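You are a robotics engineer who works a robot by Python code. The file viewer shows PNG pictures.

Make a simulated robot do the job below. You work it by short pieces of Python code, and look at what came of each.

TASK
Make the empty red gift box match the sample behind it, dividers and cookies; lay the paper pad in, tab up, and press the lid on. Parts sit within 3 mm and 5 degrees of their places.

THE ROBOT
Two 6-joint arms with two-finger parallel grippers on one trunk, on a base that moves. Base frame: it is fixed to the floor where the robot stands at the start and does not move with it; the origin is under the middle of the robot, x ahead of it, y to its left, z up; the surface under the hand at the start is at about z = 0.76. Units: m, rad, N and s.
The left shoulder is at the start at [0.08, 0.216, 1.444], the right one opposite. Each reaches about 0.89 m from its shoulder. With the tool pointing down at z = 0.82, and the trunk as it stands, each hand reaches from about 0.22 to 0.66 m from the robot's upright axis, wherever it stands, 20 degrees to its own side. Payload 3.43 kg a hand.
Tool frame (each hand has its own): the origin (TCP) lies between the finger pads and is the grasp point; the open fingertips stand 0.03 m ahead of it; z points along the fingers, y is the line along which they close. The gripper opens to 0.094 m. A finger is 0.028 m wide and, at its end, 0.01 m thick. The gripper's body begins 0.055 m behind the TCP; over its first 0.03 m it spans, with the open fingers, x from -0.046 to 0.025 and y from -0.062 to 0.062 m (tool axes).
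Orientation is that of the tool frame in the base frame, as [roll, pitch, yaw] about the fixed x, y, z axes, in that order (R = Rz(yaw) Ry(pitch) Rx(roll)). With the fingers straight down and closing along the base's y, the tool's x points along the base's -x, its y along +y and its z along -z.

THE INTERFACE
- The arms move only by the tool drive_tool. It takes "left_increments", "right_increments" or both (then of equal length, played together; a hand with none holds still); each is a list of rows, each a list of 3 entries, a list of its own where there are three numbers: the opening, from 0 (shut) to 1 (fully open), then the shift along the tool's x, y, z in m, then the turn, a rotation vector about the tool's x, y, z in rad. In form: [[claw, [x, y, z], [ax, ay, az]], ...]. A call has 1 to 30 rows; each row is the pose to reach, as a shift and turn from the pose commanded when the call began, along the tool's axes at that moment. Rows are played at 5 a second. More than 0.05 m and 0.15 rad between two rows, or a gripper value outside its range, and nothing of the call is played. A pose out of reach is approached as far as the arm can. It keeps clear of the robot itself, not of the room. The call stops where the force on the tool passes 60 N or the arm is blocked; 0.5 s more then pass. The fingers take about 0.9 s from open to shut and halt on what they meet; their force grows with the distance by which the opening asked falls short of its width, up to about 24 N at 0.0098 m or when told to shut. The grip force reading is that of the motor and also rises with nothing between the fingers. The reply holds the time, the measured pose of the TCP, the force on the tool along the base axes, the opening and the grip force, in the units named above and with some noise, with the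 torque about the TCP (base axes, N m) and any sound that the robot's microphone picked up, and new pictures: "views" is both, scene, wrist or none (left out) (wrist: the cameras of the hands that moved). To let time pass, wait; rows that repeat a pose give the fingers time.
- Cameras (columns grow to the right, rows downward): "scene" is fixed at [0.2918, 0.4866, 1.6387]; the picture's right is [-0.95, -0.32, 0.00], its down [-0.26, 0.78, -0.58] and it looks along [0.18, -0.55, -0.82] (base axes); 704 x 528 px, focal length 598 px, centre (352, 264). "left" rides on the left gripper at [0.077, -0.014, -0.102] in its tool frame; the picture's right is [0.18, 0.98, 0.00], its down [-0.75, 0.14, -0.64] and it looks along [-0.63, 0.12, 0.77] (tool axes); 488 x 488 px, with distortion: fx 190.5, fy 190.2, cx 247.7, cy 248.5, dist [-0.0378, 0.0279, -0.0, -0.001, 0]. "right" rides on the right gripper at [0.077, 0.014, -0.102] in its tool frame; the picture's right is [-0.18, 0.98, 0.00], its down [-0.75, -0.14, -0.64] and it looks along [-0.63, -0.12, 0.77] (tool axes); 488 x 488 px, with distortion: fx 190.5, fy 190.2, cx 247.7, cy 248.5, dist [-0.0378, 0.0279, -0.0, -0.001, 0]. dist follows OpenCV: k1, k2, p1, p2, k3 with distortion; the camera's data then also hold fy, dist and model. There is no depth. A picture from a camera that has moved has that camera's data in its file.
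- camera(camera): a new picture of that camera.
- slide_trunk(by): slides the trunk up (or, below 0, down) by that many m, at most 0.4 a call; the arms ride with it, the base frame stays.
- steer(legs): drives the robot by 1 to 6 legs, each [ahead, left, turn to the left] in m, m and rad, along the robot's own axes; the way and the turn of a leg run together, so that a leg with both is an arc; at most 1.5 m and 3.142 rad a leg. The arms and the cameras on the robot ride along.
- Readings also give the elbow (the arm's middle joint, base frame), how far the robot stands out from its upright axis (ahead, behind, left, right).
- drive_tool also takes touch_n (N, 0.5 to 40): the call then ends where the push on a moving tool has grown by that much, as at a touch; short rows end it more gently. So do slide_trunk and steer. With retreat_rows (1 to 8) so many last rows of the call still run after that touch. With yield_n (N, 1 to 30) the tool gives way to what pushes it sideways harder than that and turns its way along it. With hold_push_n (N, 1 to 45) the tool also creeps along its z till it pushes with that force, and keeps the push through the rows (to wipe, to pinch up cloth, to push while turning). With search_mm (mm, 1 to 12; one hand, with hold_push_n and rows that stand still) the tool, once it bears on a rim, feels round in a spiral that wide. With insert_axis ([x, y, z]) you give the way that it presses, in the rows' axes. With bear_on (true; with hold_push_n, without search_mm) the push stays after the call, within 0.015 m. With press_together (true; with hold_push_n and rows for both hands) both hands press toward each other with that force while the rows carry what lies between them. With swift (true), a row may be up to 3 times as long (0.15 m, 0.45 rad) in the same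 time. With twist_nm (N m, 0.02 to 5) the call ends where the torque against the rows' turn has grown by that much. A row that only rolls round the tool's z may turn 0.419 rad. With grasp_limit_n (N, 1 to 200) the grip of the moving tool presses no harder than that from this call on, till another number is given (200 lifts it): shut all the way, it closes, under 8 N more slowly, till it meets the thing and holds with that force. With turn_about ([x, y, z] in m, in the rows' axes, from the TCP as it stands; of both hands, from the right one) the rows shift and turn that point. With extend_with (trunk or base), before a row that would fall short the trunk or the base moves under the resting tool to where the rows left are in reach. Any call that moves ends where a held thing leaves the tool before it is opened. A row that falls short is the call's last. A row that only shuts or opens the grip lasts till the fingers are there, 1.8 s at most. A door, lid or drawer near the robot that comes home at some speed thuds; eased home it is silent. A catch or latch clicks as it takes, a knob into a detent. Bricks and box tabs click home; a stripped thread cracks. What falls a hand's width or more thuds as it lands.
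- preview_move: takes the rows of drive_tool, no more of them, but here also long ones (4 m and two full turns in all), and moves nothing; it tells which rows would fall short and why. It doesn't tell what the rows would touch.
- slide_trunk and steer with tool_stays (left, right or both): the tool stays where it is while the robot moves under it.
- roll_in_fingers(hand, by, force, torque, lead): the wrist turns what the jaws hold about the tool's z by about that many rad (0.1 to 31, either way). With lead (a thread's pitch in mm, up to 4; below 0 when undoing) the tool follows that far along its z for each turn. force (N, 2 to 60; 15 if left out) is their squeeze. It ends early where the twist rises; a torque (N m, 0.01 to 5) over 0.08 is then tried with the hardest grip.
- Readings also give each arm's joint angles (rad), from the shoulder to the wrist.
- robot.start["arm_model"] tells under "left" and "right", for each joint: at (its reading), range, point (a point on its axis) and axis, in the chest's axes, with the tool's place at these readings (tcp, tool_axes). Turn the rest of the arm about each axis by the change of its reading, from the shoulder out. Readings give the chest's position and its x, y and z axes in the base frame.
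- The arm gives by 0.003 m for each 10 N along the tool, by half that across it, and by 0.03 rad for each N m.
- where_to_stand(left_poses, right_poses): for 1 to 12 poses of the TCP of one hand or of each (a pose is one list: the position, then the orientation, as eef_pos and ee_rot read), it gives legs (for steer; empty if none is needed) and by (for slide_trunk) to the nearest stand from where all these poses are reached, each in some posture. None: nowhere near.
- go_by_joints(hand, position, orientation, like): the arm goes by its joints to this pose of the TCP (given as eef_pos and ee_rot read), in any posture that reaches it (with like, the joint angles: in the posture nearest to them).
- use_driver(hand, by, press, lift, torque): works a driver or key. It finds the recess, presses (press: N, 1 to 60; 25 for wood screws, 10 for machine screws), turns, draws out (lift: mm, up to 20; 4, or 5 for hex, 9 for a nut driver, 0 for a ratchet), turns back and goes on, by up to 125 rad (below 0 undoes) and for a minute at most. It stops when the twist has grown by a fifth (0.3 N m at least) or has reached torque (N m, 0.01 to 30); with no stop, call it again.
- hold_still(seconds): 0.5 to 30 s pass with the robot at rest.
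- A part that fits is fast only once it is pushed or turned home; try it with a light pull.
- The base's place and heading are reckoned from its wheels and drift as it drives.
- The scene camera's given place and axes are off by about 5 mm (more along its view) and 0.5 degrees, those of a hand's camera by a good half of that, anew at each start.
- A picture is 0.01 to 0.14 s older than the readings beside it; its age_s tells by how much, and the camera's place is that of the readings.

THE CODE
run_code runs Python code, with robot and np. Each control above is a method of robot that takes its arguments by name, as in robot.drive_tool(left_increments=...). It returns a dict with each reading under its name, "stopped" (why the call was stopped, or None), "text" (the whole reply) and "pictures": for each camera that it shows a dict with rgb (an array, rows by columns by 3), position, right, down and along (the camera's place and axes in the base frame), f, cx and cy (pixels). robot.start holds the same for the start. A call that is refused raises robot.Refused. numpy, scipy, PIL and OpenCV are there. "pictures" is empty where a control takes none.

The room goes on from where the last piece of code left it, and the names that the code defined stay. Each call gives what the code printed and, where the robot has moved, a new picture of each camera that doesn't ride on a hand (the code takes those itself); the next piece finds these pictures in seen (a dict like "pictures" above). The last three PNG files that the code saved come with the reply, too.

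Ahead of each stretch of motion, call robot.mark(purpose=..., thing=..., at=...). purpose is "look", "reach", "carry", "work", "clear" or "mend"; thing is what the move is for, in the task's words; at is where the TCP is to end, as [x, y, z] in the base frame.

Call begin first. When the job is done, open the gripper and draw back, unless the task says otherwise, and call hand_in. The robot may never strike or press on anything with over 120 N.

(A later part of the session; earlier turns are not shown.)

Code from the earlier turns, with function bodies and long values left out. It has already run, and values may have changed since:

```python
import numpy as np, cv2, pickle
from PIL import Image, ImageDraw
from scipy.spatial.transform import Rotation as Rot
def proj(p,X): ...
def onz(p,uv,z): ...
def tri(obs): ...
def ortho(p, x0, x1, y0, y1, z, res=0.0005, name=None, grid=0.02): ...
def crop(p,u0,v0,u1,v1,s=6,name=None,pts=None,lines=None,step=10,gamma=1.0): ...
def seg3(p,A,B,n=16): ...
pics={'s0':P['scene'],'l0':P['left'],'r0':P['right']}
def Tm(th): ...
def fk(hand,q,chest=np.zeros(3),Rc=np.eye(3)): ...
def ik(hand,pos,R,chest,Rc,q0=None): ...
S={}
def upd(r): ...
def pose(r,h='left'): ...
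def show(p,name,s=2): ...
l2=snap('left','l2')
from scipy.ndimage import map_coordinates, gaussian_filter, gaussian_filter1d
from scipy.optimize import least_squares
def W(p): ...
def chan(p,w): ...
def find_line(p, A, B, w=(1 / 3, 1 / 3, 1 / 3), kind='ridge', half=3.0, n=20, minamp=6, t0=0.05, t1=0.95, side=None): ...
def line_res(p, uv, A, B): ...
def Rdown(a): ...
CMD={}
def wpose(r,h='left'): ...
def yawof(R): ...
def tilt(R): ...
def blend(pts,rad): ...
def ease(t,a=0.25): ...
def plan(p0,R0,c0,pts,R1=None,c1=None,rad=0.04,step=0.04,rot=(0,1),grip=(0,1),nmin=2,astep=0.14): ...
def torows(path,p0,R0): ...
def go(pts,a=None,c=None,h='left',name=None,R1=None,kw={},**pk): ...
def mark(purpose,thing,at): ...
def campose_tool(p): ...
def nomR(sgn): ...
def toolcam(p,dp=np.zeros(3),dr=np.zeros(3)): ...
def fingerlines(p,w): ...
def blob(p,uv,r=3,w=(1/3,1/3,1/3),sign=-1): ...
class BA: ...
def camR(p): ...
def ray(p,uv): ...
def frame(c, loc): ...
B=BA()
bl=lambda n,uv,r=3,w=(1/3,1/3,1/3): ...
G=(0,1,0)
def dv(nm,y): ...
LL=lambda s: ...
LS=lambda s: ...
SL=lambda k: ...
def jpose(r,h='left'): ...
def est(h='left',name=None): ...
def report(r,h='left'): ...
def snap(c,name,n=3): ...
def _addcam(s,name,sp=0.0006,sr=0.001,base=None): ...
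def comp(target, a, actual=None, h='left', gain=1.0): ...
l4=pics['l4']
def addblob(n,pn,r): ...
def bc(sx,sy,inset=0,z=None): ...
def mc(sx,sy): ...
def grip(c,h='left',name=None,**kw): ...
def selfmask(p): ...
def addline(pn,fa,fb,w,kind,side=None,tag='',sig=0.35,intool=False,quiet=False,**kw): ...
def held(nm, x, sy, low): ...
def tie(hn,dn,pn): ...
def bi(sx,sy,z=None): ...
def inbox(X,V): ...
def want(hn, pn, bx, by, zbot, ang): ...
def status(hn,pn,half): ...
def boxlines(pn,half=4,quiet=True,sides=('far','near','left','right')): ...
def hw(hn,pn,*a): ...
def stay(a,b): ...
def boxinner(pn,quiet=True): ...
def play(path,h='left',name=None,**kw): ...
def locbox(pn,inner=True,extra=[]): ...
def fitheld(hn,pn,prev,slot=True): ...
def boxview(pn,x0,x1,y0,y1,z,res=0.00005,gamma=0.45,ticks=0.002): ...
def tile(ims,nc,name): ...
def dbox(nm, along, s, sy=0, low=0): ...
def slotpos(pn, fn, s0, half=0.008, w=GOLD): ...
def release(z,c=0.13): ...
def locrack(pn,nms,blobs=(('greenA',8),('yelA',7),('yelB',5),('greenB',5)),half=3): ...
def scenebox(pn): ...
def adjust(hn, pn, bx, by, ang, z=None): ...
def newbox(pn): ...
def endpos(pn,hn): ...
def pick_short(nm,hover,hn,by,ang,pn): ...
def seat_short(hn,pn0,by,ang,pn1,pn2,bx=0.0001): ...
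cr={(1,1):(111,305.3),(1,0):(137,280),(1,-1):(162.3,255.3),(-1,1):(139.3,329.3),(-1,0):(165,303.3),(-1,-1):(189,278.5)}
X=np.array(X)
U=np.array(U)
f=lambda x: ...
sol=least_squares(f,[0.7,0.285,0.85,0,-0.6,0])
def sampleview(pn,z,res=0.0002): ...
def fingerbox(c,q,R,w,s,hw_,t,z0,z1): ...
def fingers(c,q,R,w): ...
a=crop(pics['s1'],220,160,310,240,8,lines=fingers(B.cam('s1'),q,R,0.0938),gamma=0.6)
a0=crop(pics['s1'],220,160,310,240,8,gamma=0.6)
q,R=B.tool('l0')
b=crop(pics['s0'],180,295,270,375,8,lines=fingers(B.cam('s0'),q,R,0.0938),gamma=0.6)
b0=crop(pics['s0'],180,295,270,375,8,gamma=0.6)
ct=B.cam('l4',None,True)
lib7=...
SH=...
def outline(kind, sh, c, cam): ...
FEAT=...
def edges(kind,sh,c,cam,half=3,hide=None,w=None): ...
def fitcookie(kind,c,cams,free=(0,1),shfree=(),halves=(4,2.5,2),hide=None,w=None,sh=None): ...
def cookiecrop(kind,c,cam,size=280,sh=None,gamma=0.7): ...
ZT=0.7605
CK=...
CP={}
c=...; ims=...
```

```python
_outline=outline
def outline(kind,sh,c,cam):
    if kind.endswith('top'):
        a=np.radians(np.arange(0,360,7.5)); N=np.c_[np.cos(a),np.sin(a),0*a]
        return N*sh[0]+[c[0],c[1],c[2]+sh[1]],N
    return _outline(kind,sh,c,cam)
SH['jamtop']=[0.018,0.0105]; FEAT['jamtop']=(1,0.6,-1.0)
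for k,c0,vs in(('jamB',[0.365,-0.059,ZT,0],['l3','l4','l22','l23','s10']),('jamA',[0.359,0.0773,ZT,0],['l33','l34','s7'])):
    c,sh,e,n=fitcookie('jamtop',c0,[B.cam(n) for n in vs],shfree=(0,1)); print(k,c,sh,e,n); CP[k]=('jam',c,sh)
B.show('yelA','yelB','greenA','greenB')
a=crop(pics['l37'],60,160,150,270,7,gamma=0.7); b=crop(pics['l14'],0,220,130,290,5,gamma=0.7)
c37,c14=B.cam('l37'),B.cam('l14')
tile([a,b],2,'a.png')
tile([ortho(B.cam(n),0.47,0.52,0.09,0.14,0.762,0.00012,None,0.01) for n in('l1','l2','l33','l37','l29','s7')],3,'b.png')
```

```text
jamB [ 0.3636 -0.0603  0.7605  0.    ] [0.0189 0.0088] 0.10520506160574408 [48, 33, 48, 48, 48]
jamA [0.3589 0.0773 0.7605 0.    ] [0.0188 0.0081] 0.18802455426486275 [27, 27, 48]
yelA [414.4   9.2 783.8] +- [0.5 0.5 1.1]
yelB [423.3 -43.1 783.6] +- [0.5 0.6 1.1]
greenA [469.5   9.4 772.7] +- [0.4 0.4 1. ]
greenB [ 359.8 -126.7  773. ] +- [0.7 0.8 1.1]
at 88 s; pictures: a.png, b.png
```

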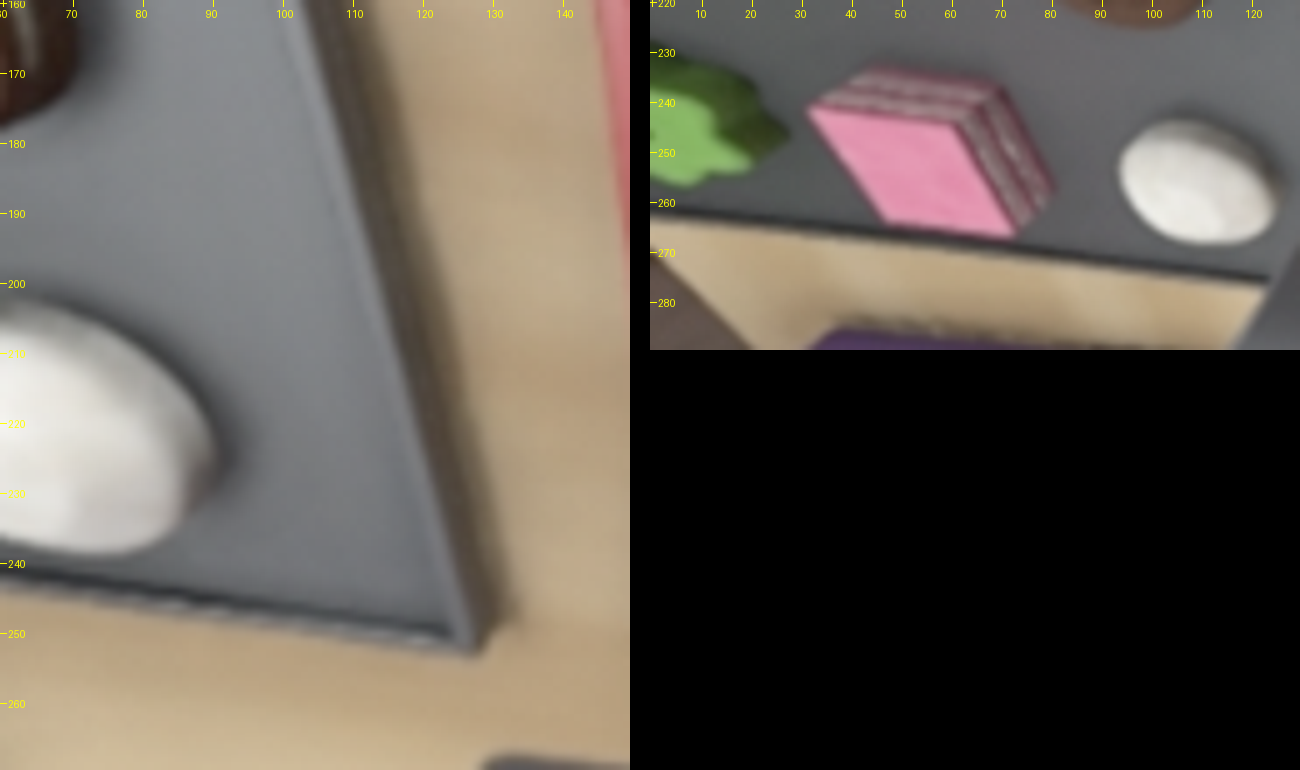

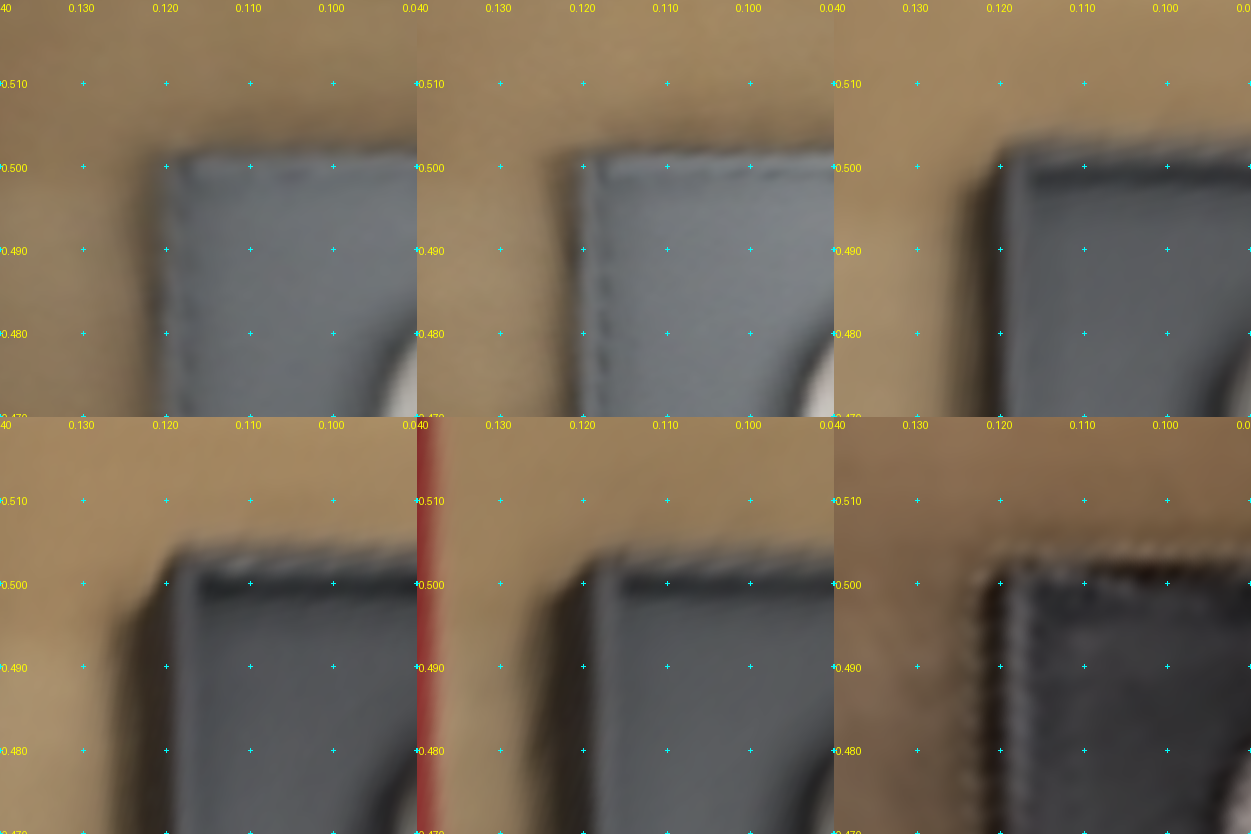

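```python
SH.update({'choc':[0.0187,0.012],'jam':[0.0188,0.0087],'yel':[0.016,0.0105,0.008,0.020],'white':[0.0158,0.0107,0.0093,0.017],'green':[0.018,0.011],'pink':[0.0132,0.0172,0.016]})
CP['yelA']=('yel',np.array([0.4144,0.0092,ZT,0]),None); CP['yelB']=('yel',np.array([0.4233,-0.0431,ZT,0]),None)
WID={'choc':0.0375,'jam':0.0376,'yel':0.0325,'white':0.032,'green':0.032,'pink':0.0264}
ZG={'choc':0.7955,'jam':0.7938,'yel':0.795,'white':0.795,'green':0.7955,'pink':0.799}
ZC=0.866
def reach_cookie(k,a,thing,name,margin=0.0045,xoff=0.0,zg=None,rot=(0.12,0.85)):
    kind,c,_=CP[k]; R=Rdown(a); zg=zg or ZG[kind]
    t=np.array([c[0],c[1],zg])-R[:,0]*xoff; p=CMD['left'][0]
    mark('reach',thing,t)
    return go([[p[0],p[1],ZC],[t[0],t[1],ZC],t],a=a,c=(WID[kind]+2*margin)/0.094,rad=0.03,rot=rot,grip=(0.15,0.6),name=name)
def seecookie(k,name,out='a.png'):
    kind,c,_=CP[k]; B.addcam(name); cam=B.cam(name)
    c2,_,e,n=fitcookie(kind,c,[cam],free=(0,1,3) if kind in('pink','green') else (0,1))
    q,R=B.tool(name); d=R.T@(np.array([c2[0],c2[1],ZT])-q)
    print(k,'in tool',(d*1000).round(1),'yaw vs tool',round((np.degrees(c2[3])-yawof(R)+45)%90-45,1),'fit',round(e,2),n)
    return c2,d,cookiecrop(kind,c2,cam,480)
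p,R=CMD['left']
mark('clear','short divider',[p[0],p[1],ZC])
release(0.8065)
r=reach_cookie('whiteA',180,'white cookie','c1')
c2,d,im=seecookie('whiteA','c1'); im.save('a.png'); show(pics['c1'],'b.png',2)
s11=snap('scene','s11',8); crop(s11,180,290,390,500,6,'c.png',gamma=0.8)
```

```text
t=89.1 stop=None pos=[0.4341 0.2275 0.8057] J=[0.4332 0.2277 0.8066] yaw=180.87 tilt=[-0.08 -0.13] | cmd=[0.4337 0.2289 0.8065] 181.05 [ 0. -0.]
    F=[-0.3 -0.1  0.4] M=[ 0.02  0.01 -0.01] open=0.0124 gf=0.0
t=91.4 stop=None pos=[0.4688 0.0766 0.794 ] J=[0.4693 0.0761 0.7944] yaw=180.10 tilt=[0.05 0.18] | cmd=[0.4689 0.0776 0.795 ] 180.00 [ 0. -0.]
    F=[-0.2  0.  -0.8] M=[-0.02 -0.01 -0.03] open=0.0408 gf=0.1
whiteA in tool [-0.2  0.6 33.7] yaw vs tool -0.1 fit 0.4 [42]
at 91 s; pictures: scene, a.png, b.png, c.png
```

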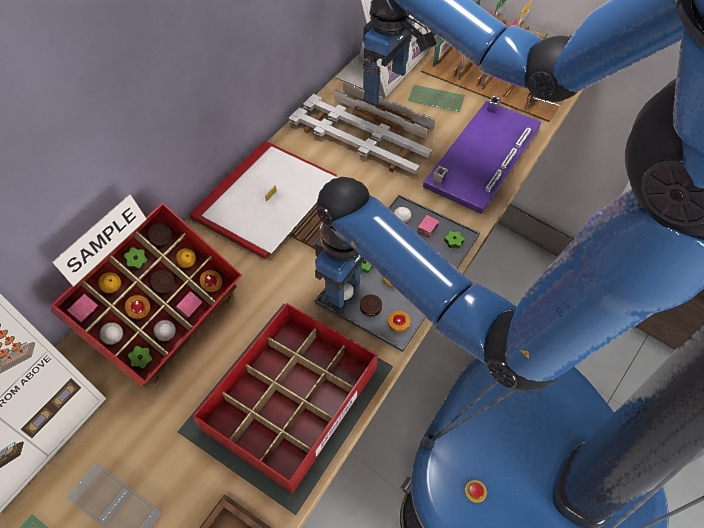

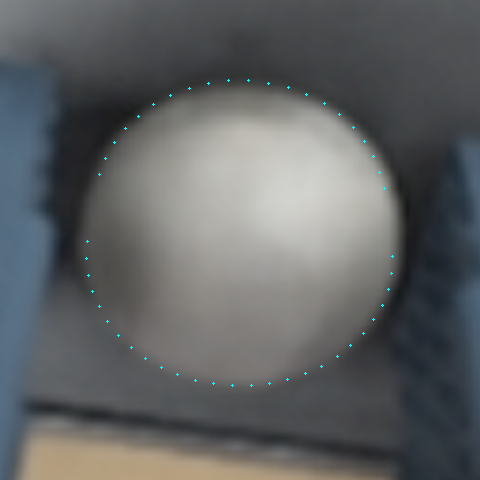

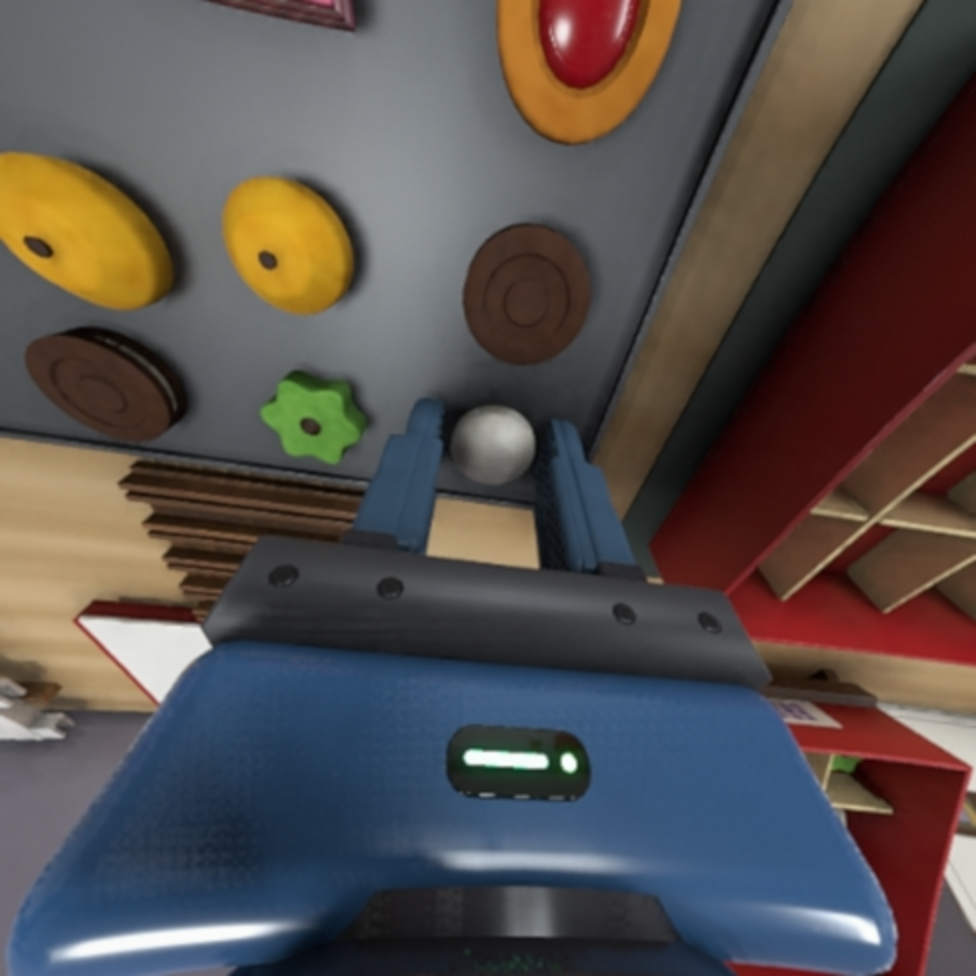

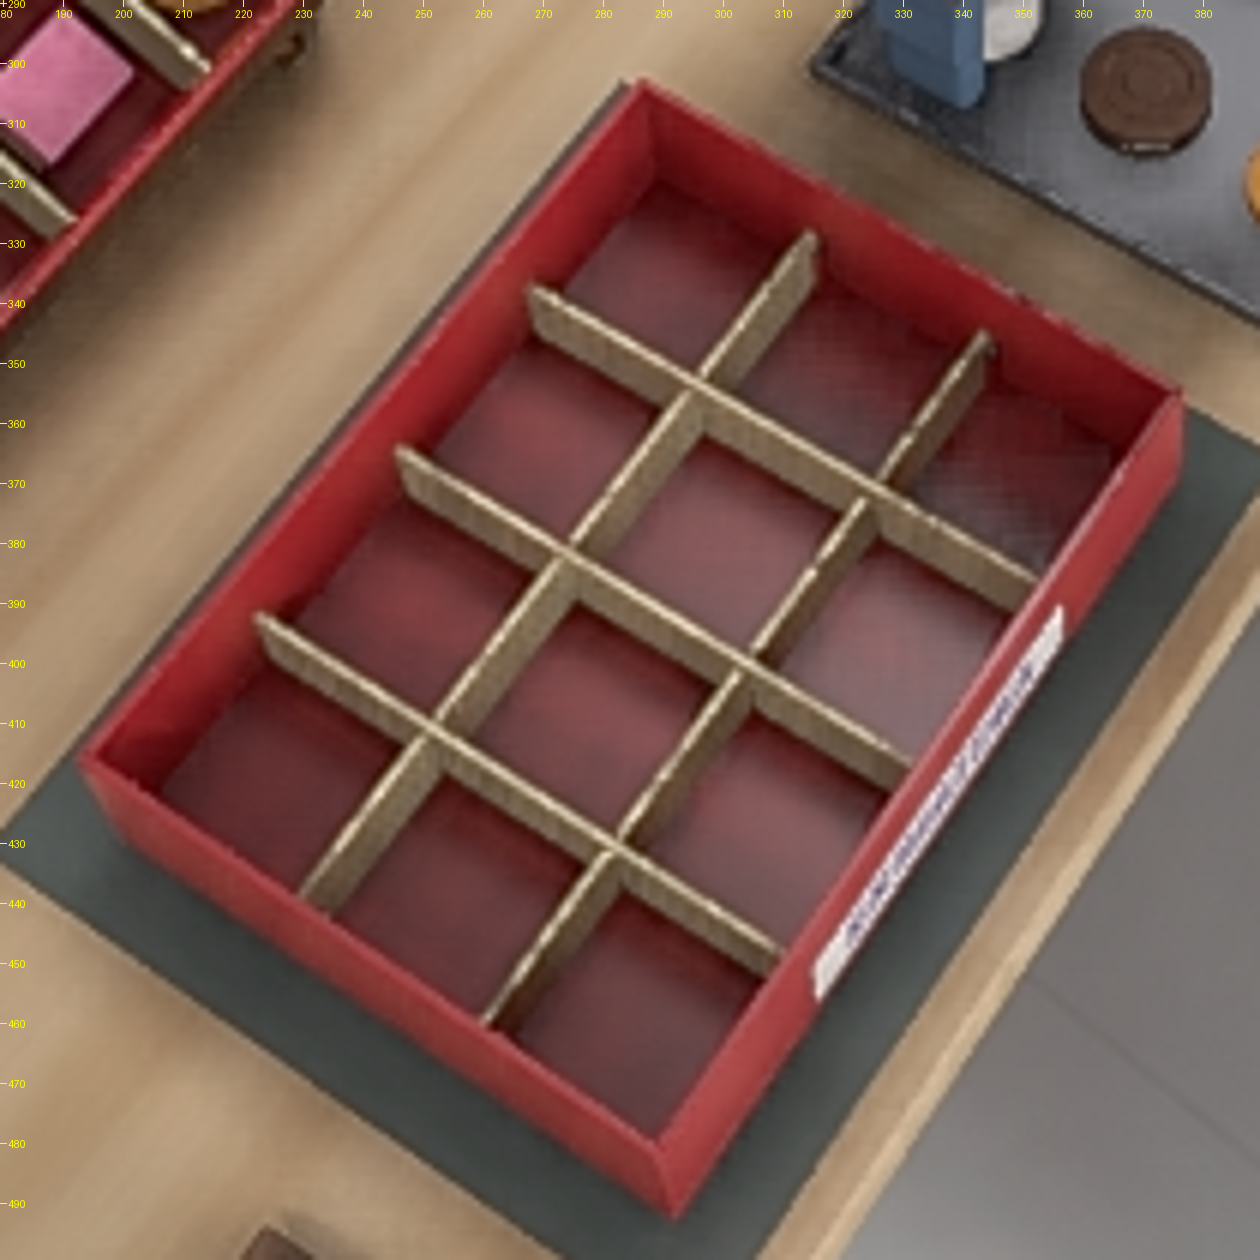

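```python
newbox('s11')
CELL={r_+str(i+1):np.array([x,y]) for r_,x in(('F',0.0562),('M',0.0),('N',-0.0562)) for i,y in enumerate((0.084,0.028,-0.028,-0.084))}
ZR=0.8212
def carry_cookie(k,cell,a,d,thing,name,off=(0,0),zr=None,rot=(0.15,0.85)):
    V=B.vals(); R=Rdown(a+np.degrees(V['box'][2])); c=frame(V['box'],list(CELL[cell]+np.array(off))+[zr or ZR])
    t=c-R[:,0]*d[0]; p=CMD['left'][0]
    mark('carry',thing,t); t=t+CORR
    r=go([[p[0],p[1],ZC],[t[0],t[1],ZC],t],R1=R,rad=0.03,rot=rot,name=name)
    locbox(name,inner=False); q,R=B.tool(name); X=inbox(q+R@np.array([d[0],0,0.03]),V)
    print('  cookie over cell by',((X[:2]-CELL[cell])*1000).round(1),'tip z',X[2].round(4),'yaw',round(yawof(R)-np.degrees(V['box'][2]),2))
    return X[:2]-CELL[cell]-np.array(off)
CORR=np.array([0.0008,0.0,0.0])
r=grip(0.0,grasp_limit_n=6,name='c1g')
```

```text
box [432.7 284.6  -1. ] +- [0.1 0.1 1.8]
t=92.4 stop=None pos=[0.4684 0.0764 0.7943] J=[0.4692 0.0765 0.7949] yaw=180.09 tilt=[ 0.28 -0.07] | cmd=[0.4689 0.0776 0.795 ] 180.00 [ 0. -0.]
    F=[ 0.5 -1.1  0.1] M=[ 0.01  0.04 -0.02] open=0.032 gf=5.9
at 92 s; pictures: scene
```

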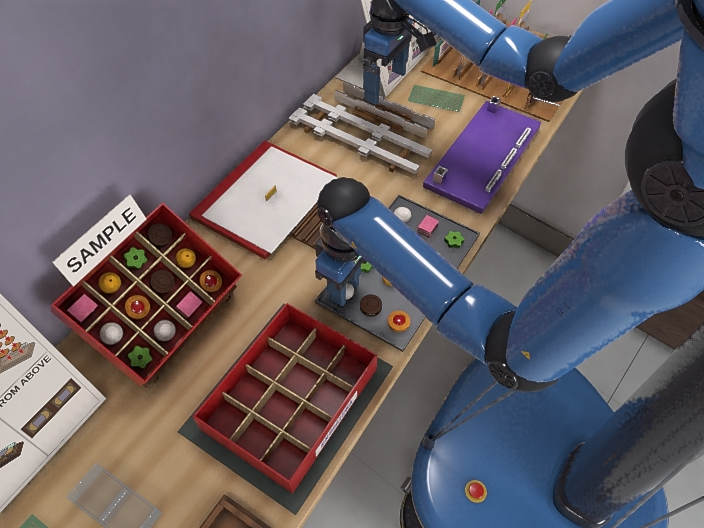

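```python
e=carry_cookie('whiteA','N2',180,d,'white cookie','c2')
show(pics['c2'],'a.png',3)
```

```text
t=95.2 stop=None pos=[0.3769 0.3133 0.8218] J=[0.3764 0.3133 0.8218] yaw=180.17 tilt=[ 0.26 -0.04] | cmd=[0.3771 0.3127 0.8212] 179.94 [ 0. -0.]
    F=[ 0.3 -0.1  4.3] M=[0.06 0.   0.  ] open=0.032 gf=6.0
c2 tool [0.377  0.3138 0.822 ] d [ 0.   0.2  0.2  0.  -0.6 -0.3]
  cookie over cell by [0.8 1.1] tip z 0.792 yaw 180.21
at 95 s; pictures: scene, a.png
```

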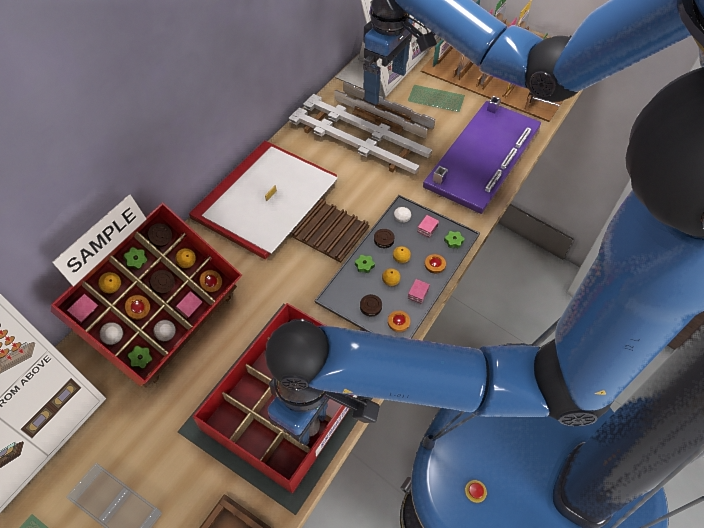

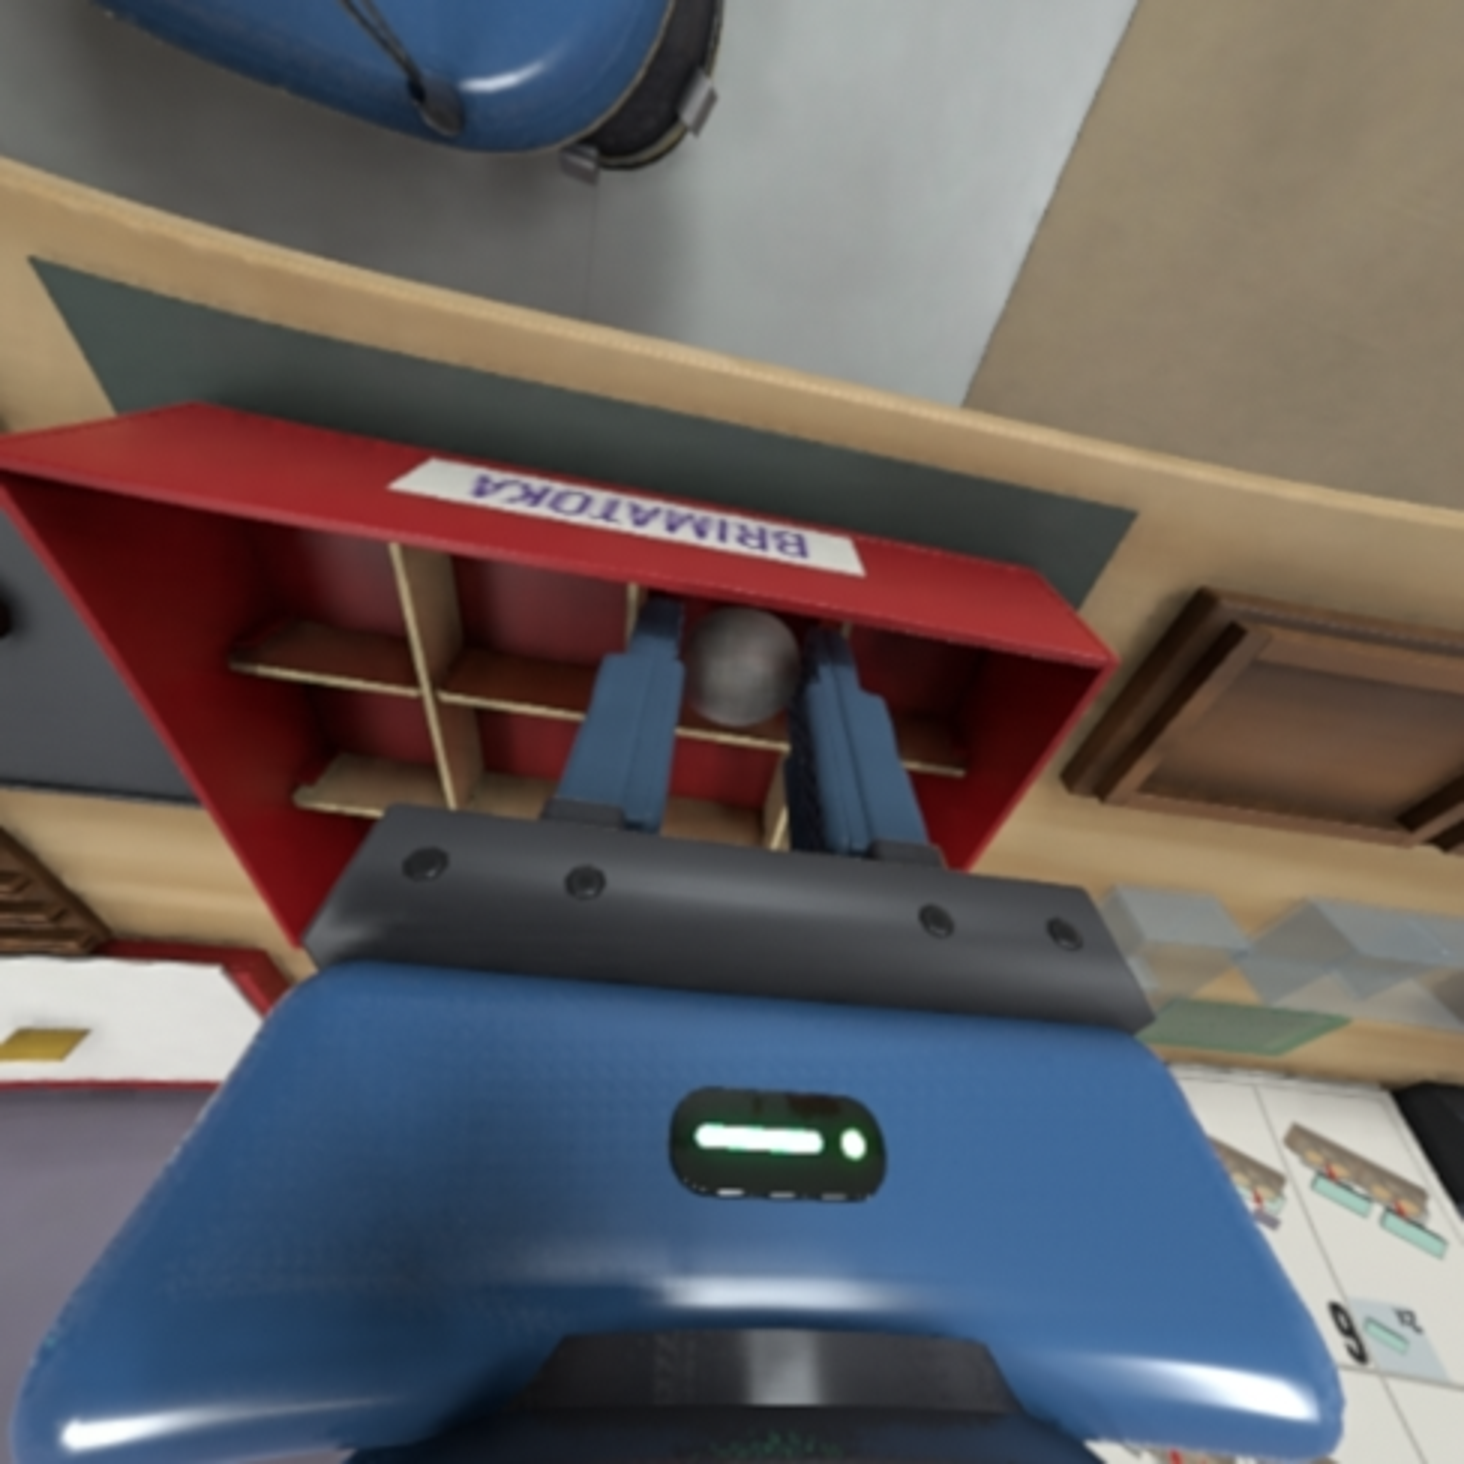

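```python
p,R=CMD['left']
r=go([p+np.r_[-0.7*e,0.0022]],step=0.002)
def letgo(name,extra=0.004):
    w=S['left_opening']; p,R=CMD['left']
    return play([(p,R,(w+extra)/0.094)]*2,name=name)
mark('clear','white cookie',p)
r=letgo('c3')
crop(pics['c3'],190,170,310,280,8,'a.png',gamma=0.5)
```

```text
t=95.8 stop=None pos=[0.3761 0.3131 0.8221] J=[0.376  0.3116 0.8221] yaw=180.07 tilt=[ 0.16 -0.04] | cmd=[0.3765 0.3119 0.8234] 179.94 [ 0. -0.]
    F=[-0.2  0.8 -1.1] M=[ 0.02 -0.   -0.02] open=0.032 gf=5.9
t=96.8 stop=None pos=[0.3763 0.3112 0.8224] J=[0.3765 0.3121 0.8232] yaw=180.11 tilt=[ 0.24 -0.07] | cmd=[0.3765 0.3119 0.8234] 179.94 [ 0. -0.]
    F=[-0.6 -0.5  0.9] M=[ 0.   -0.02  0.01] open=0.0358 gf=0.0
at 97 s; pictures: scene, a.png
```

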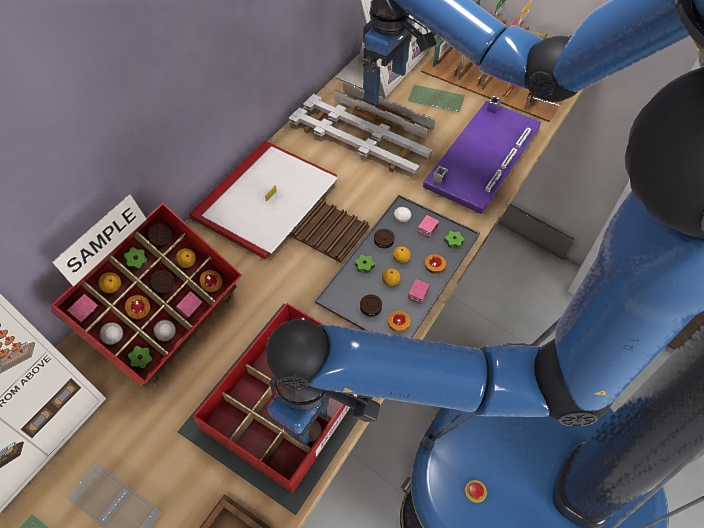

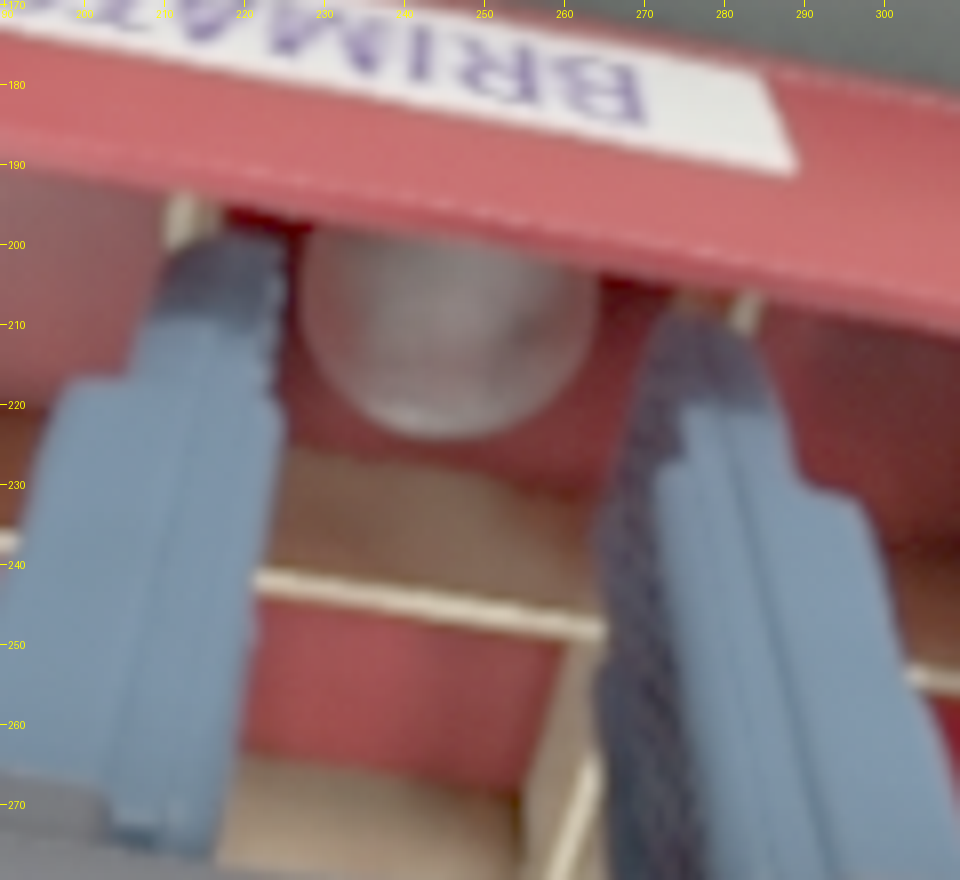

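```python
ZR=0.8235
ZG={'choc':0.797,'jam':0.7953,'yel':0.796,'white':0.796,'green':0.7972,'pink':0.8005}
r=reach_cookie('yelA',180,'yellow cookie','c4',margin=0.004)
c2,d,im=seecookie('yelA','c4'); im.save('a.png')
def topview(pn,z,name=None,res=0.0002,gamma=0.75):
    c=B.cam(pn); V=B.vals(); xs=np.arange(0.09,-0.09,-res); ys=np.arange(0.118,-0.118,-res); XX,YY=np.meshgrid(xs,ys,indexing='ij')
    uv=proj(c,frame(V['box'],np.stack([XX,YY,np.full_like(XX,z)],-1))).astype(np.float32)
    im=cv2.remap(pics[pn]['rgb'],uv[...,0],uv[...,1],cv2.INTER_CUBIC); I=Image.fromarray((255*(im/255.)**gamma).astype(np.uint8)); d=ImageDraw.Draw(I)
    for x,y in CELL.values():
        u,v=(0.118-y)/res,(0.09-x)/res; d.line([u-5,v,u+5,v],fill=(0,255,255)); d.line([u,v-5,u,v+5],fill=(0,255,255))
        for a in np.radians(np.arange(0,360,10)): d.point([u+0.0175/res*np.cos(a),v+0.0175/res*np.sin(a)],fill=(0,255,255))
    if name: I.save(name)
    return I
snap('scene','s12',8); newbox('s12'); topview('s12',0.772,'b.png')
```

```text
t=100.0 stop=None pos=[0.4156 0.0092 0.7951] J=[0.415  0.0086 0.7947] yaw=179.99 tilt=[0.1  0.09] | cmd=[0.4144 0.0092 0.796 ] 180.00 [ 0. -0.]
    F=[-0.3 -0.4  0.5] M=[ 0.02 -0.01  0.  ] open=0.0408 gf=0.0
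yelA in tool [-1.8  1.  34.7] yaw vs tool 0.0 fit 0.43 [42]
box [432.7 284.6  -1.5] +- [0.1 0.1 1.8]
at 100 s; pictures: scene, a.png, b.png
```

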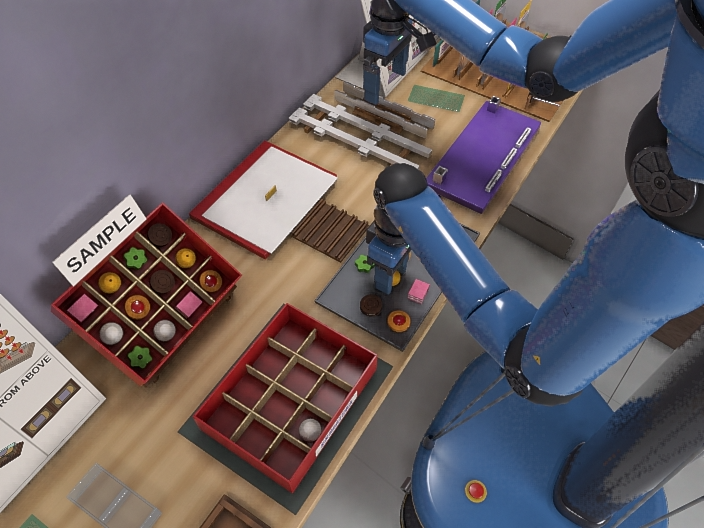

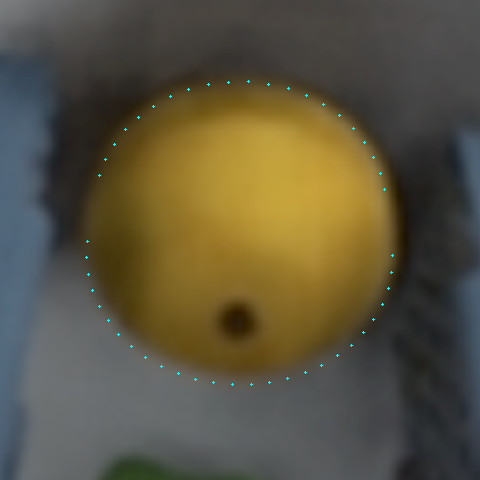

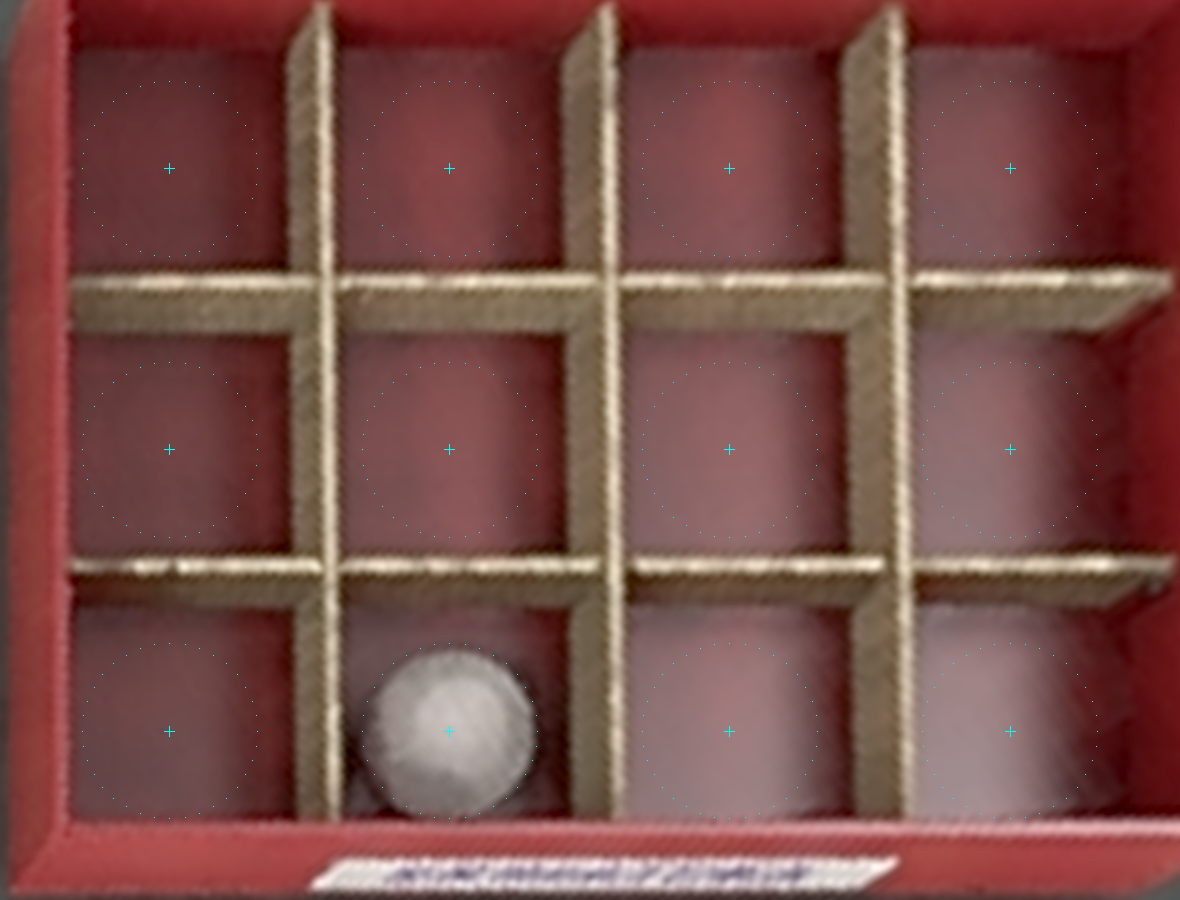

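```python
def dotpos(name,k,z,r_):
    cam=B.cam(name); uv=blob(pics[name],proj(cam,np.r_[CP[k][1][:2],z]),r_,G); q,R=B.tool(name); d=R.T@(onz(cam,uv,z)-q); print(k,'dot in tool',(d*1000).round(1)); return d
def take(k):
    r=grip(0.0); w=S['left_opening']
    assert abs(w-WID[CP[k][0]])<0.003, w
def put(k,cell,a,d,thing,name,off=(0,0),extra=0.004,tol=0.0013,**kw):
    e=carry_cookie(k,cell,a,d,thing,name,off,**kw)
    assert S['stopped'] is None and abs(S['left_opening']-WID[CP[k][0]])<0.003
    p,R=CMD['left']; fz=S['left_wrist_force'][2]
    if np.abs(e).max()>tol or fz>2.2: go([p+np.r_[-0.75*e,0.0012 if fz>2.2 else 0]],step=0.002)
    mark('clear',thing,p); letgo(name+'r',extra)
d=dotpos('c4','yelA',0.7837,5)
CORR=np.array([0.0003,-0.0003,0])
take('yelA'); put('yelA','F2',180,d,'yellow cookie','c5')
r=reach_cookie('chocA',180,'chocolate cookie','c6',margin=0.004)
c2,d,im=seecookie('chocA','c6'); im.save('a.png')
snap('scene','s13',8); newbox('s13'); topview('s13',0.772,'b.png')
```

```text
yelA dot in tool [-0.3  0.5 11.5]
t=101.3 stop=None pos=[0.4156 0.0093 0.7956] J=[0.4149 0.0088 0.7954] yaw=179.99 tilt=[0.11 0.07] | cmd=[0.4144 0.0092 0.796 ] 180.00 [ 0. -0.]
    F=[ 0.3 -0.1  0.1] M=[0.01 0.01 0.01] open=0.0309 gf=5.7
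t=104.5 stop=None pos=[0.4908 0.3116 0.8219] J=[0.49   0.3105 0.8235] yaw=179.96 tilt=[ 0.1  -0.08] | cmd=[0.4889 0.3122 0.8235] 179.91 [ 0. -0.]
    F=[ 0.   0.  -1.3] M=[ 0.01  0.   -0.01] open=0.0309 gf=6.1
c5 tool [0.4893 0.3111 0.8231] d [-0.5 -0.2  0.4  0.2 -0.3 -0.2]
  cookie over cell by [ 0.7 -1.4] tip z 0.7931 yaw 180.03
t=105.1 stop=None pos=[0.4881 0.3116 0.8228] J=[0.489  0.3114 0.8233] yaw=180.07 tilt=[ 0.1  -0.09] | cmd=[0.4883 0.3133 0.8235] 179.91 [ 0. -0.]
    F=[ 0.5  0.6 -0.2] M=[ 0.    0.   -0.04] open=0.0309 gf=6.7
t=105.9 stop=None pos=[0.4884 0.3117 0.8224] J=[0.489  0.3114 0.8226] yaw=180.07 tilt=[ 0.09 -0.09] | cmd=[0.4883 0.3133 0.8235] 179.91 [ 0. -0.]
    F=[ 1.3 -0.9  0.4] M=[ 0.    0.02 -0.02] open=0.0349 gf=0.1
t=108.7 stop=None pos=[0.4145 0.0766 0.7984] J=[0.4148 0.0761 0.7981] yaw=179.96 tilt=[ 0.09 -0.13] | cmd=[0.4144 0.0774 0.797 ] 180.00 [ 0. -0.]
    F=[-0.1  0.6 -0.1] M=[0.02 0.06 0.  ] open=0.0459 gf=0.1
chocA in tool [-0.8  0.2 37.6] yaw vs tool 0.0 fit 0.11 [40]
box [432.7 284.6  -1.7] +- [0.1 0.1 1.8]
at 109 s; pictures: scene, a.png, b.png
```

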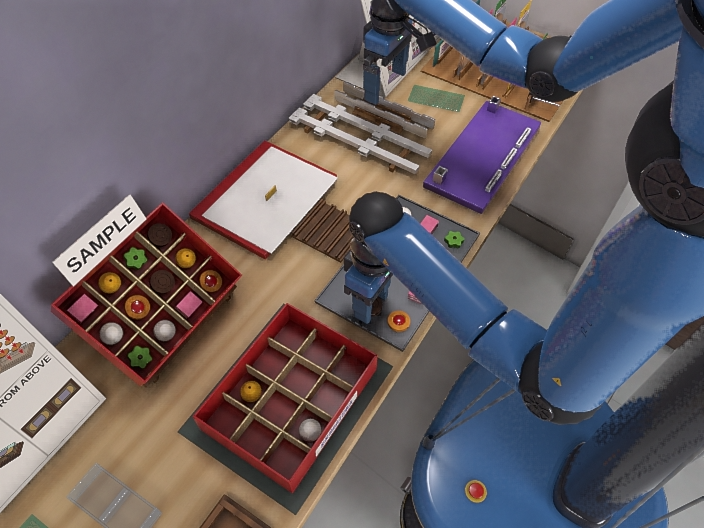

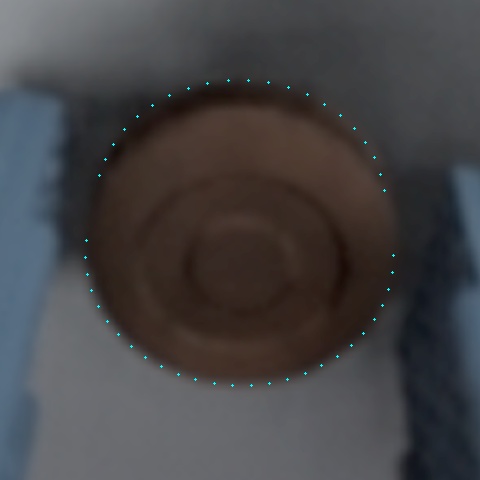

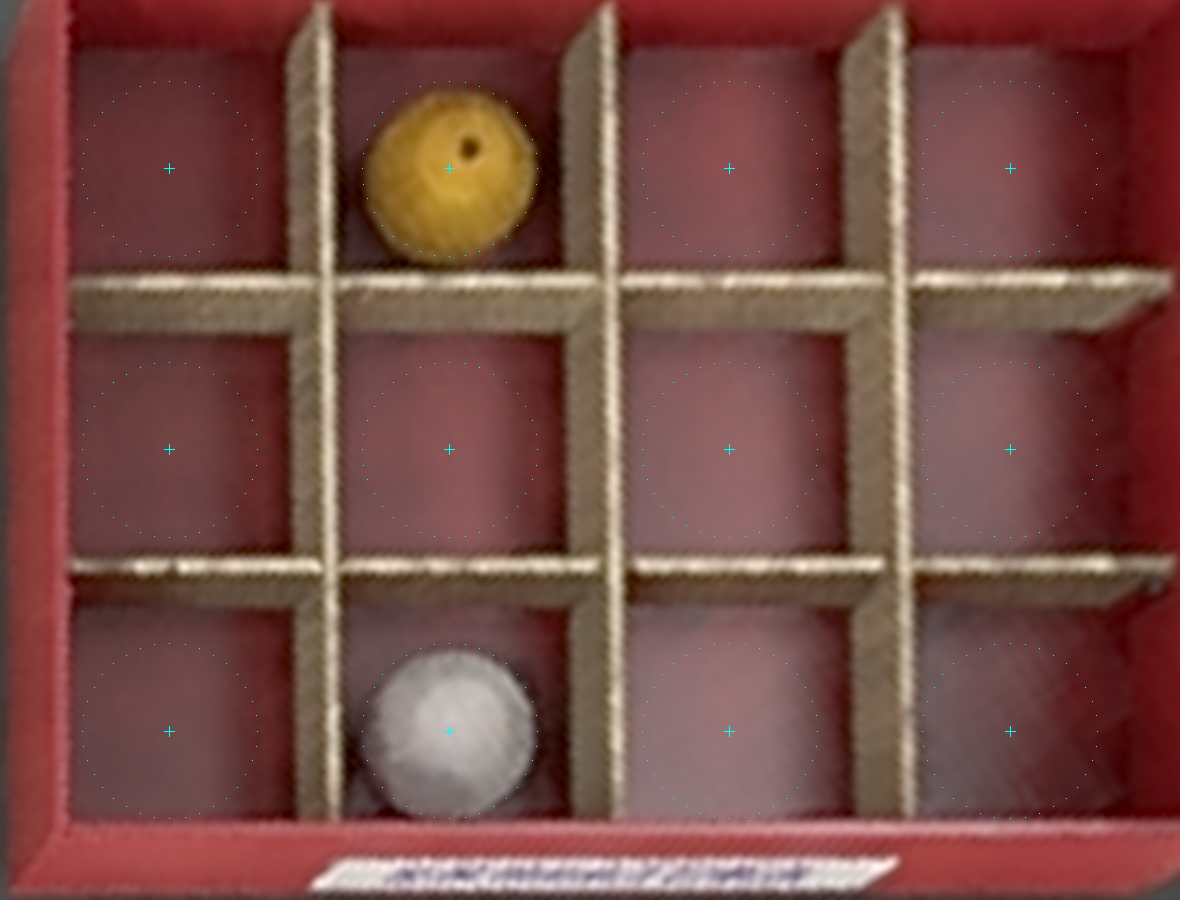

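```python
CORR=np.array([0.0,0.0003,0])
take('chocA'); put('chocA','M3',180,d,'chocolate cookie','c7',tol=0.0017)
r=reach_cookie('jamB',180,'jam cookie','c8',margin=0.004)
c2,d,im=seecookie('jamB','c8'); im.save('a.png')
snap('scene','s14',8); newbox('s14'); topview('s14',0.772,'b.png')
```

```text
t=109.9 stop=None pos=[0.4149 0.0765 0.7986] J=[0.4147 0.0762 0.7981] yaw=180.07 tilt=[-0.02 -0.1 ] | cmd=[0.4144 0.0774 0.797 ] 180.00 [ 0. -0.]
    F=[-1.4 -0.3  0.9] M=[-0.03  0.02  0.02] open=0.0377 gf=6.5
t=112.1 stop=None pos=[0.4315 0.2558 0.8238] J=[0.4326 0.2563 0.8238] yaw=180.07 tilt=[ 0.09 -0.08] | cmd=[0.4318 0.2569 0.8235] 179.90 [ 0. -0.]
    F=[-0.6 -0.  -0.2] M=[ 0.   -0.02 -0.02] open=0.0375 gf=6.5
c7 tool [0.4311 0.2564 0.8235] d [-0.8 -0.1 -0.4 -0.2 -0.4 -1.5]
  cookie over cell by [-0.6 -0.2] tip z 0.7935 yaw 180.07
t=112.8 stop=None pos=[0.4318 0.2557 0.8235] J=[0.4328 0.2557 0.8238] yaw=180.07 tilt=[ 0.09 -0.09] | cmd=[0.4318 0.2569 0.8235] 179.90 [ 0. -0.]
    F=[-0.4  0.8 -0.9] M=[ 0.02 -0.04 -0.01] open=0.0413 gf=0.0
t=116.0 stop=None pos=[ 0.3627 -0.0611  0.7952] J=[ 0.364  -0.061   0.7955] yaw=180.10 tilt=[0.13 0.06] | cmd=[ 0.3636 -0.0603  0.7953] 180.00 [ 0. -0.]
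    F=[-0.8  0.1  0.5] M=[-0.01  0.01  0.01] open=0.0465 gf=0.1
jamB in tool [-1.2  0.6 34.9] yaw vs tool -0.1 fit 0.41 [46]
box [432.7 284.6  -1.3] +- [0.1 0.1 1.8]
at 116 s; pictures: scene, a.png, b.png
```

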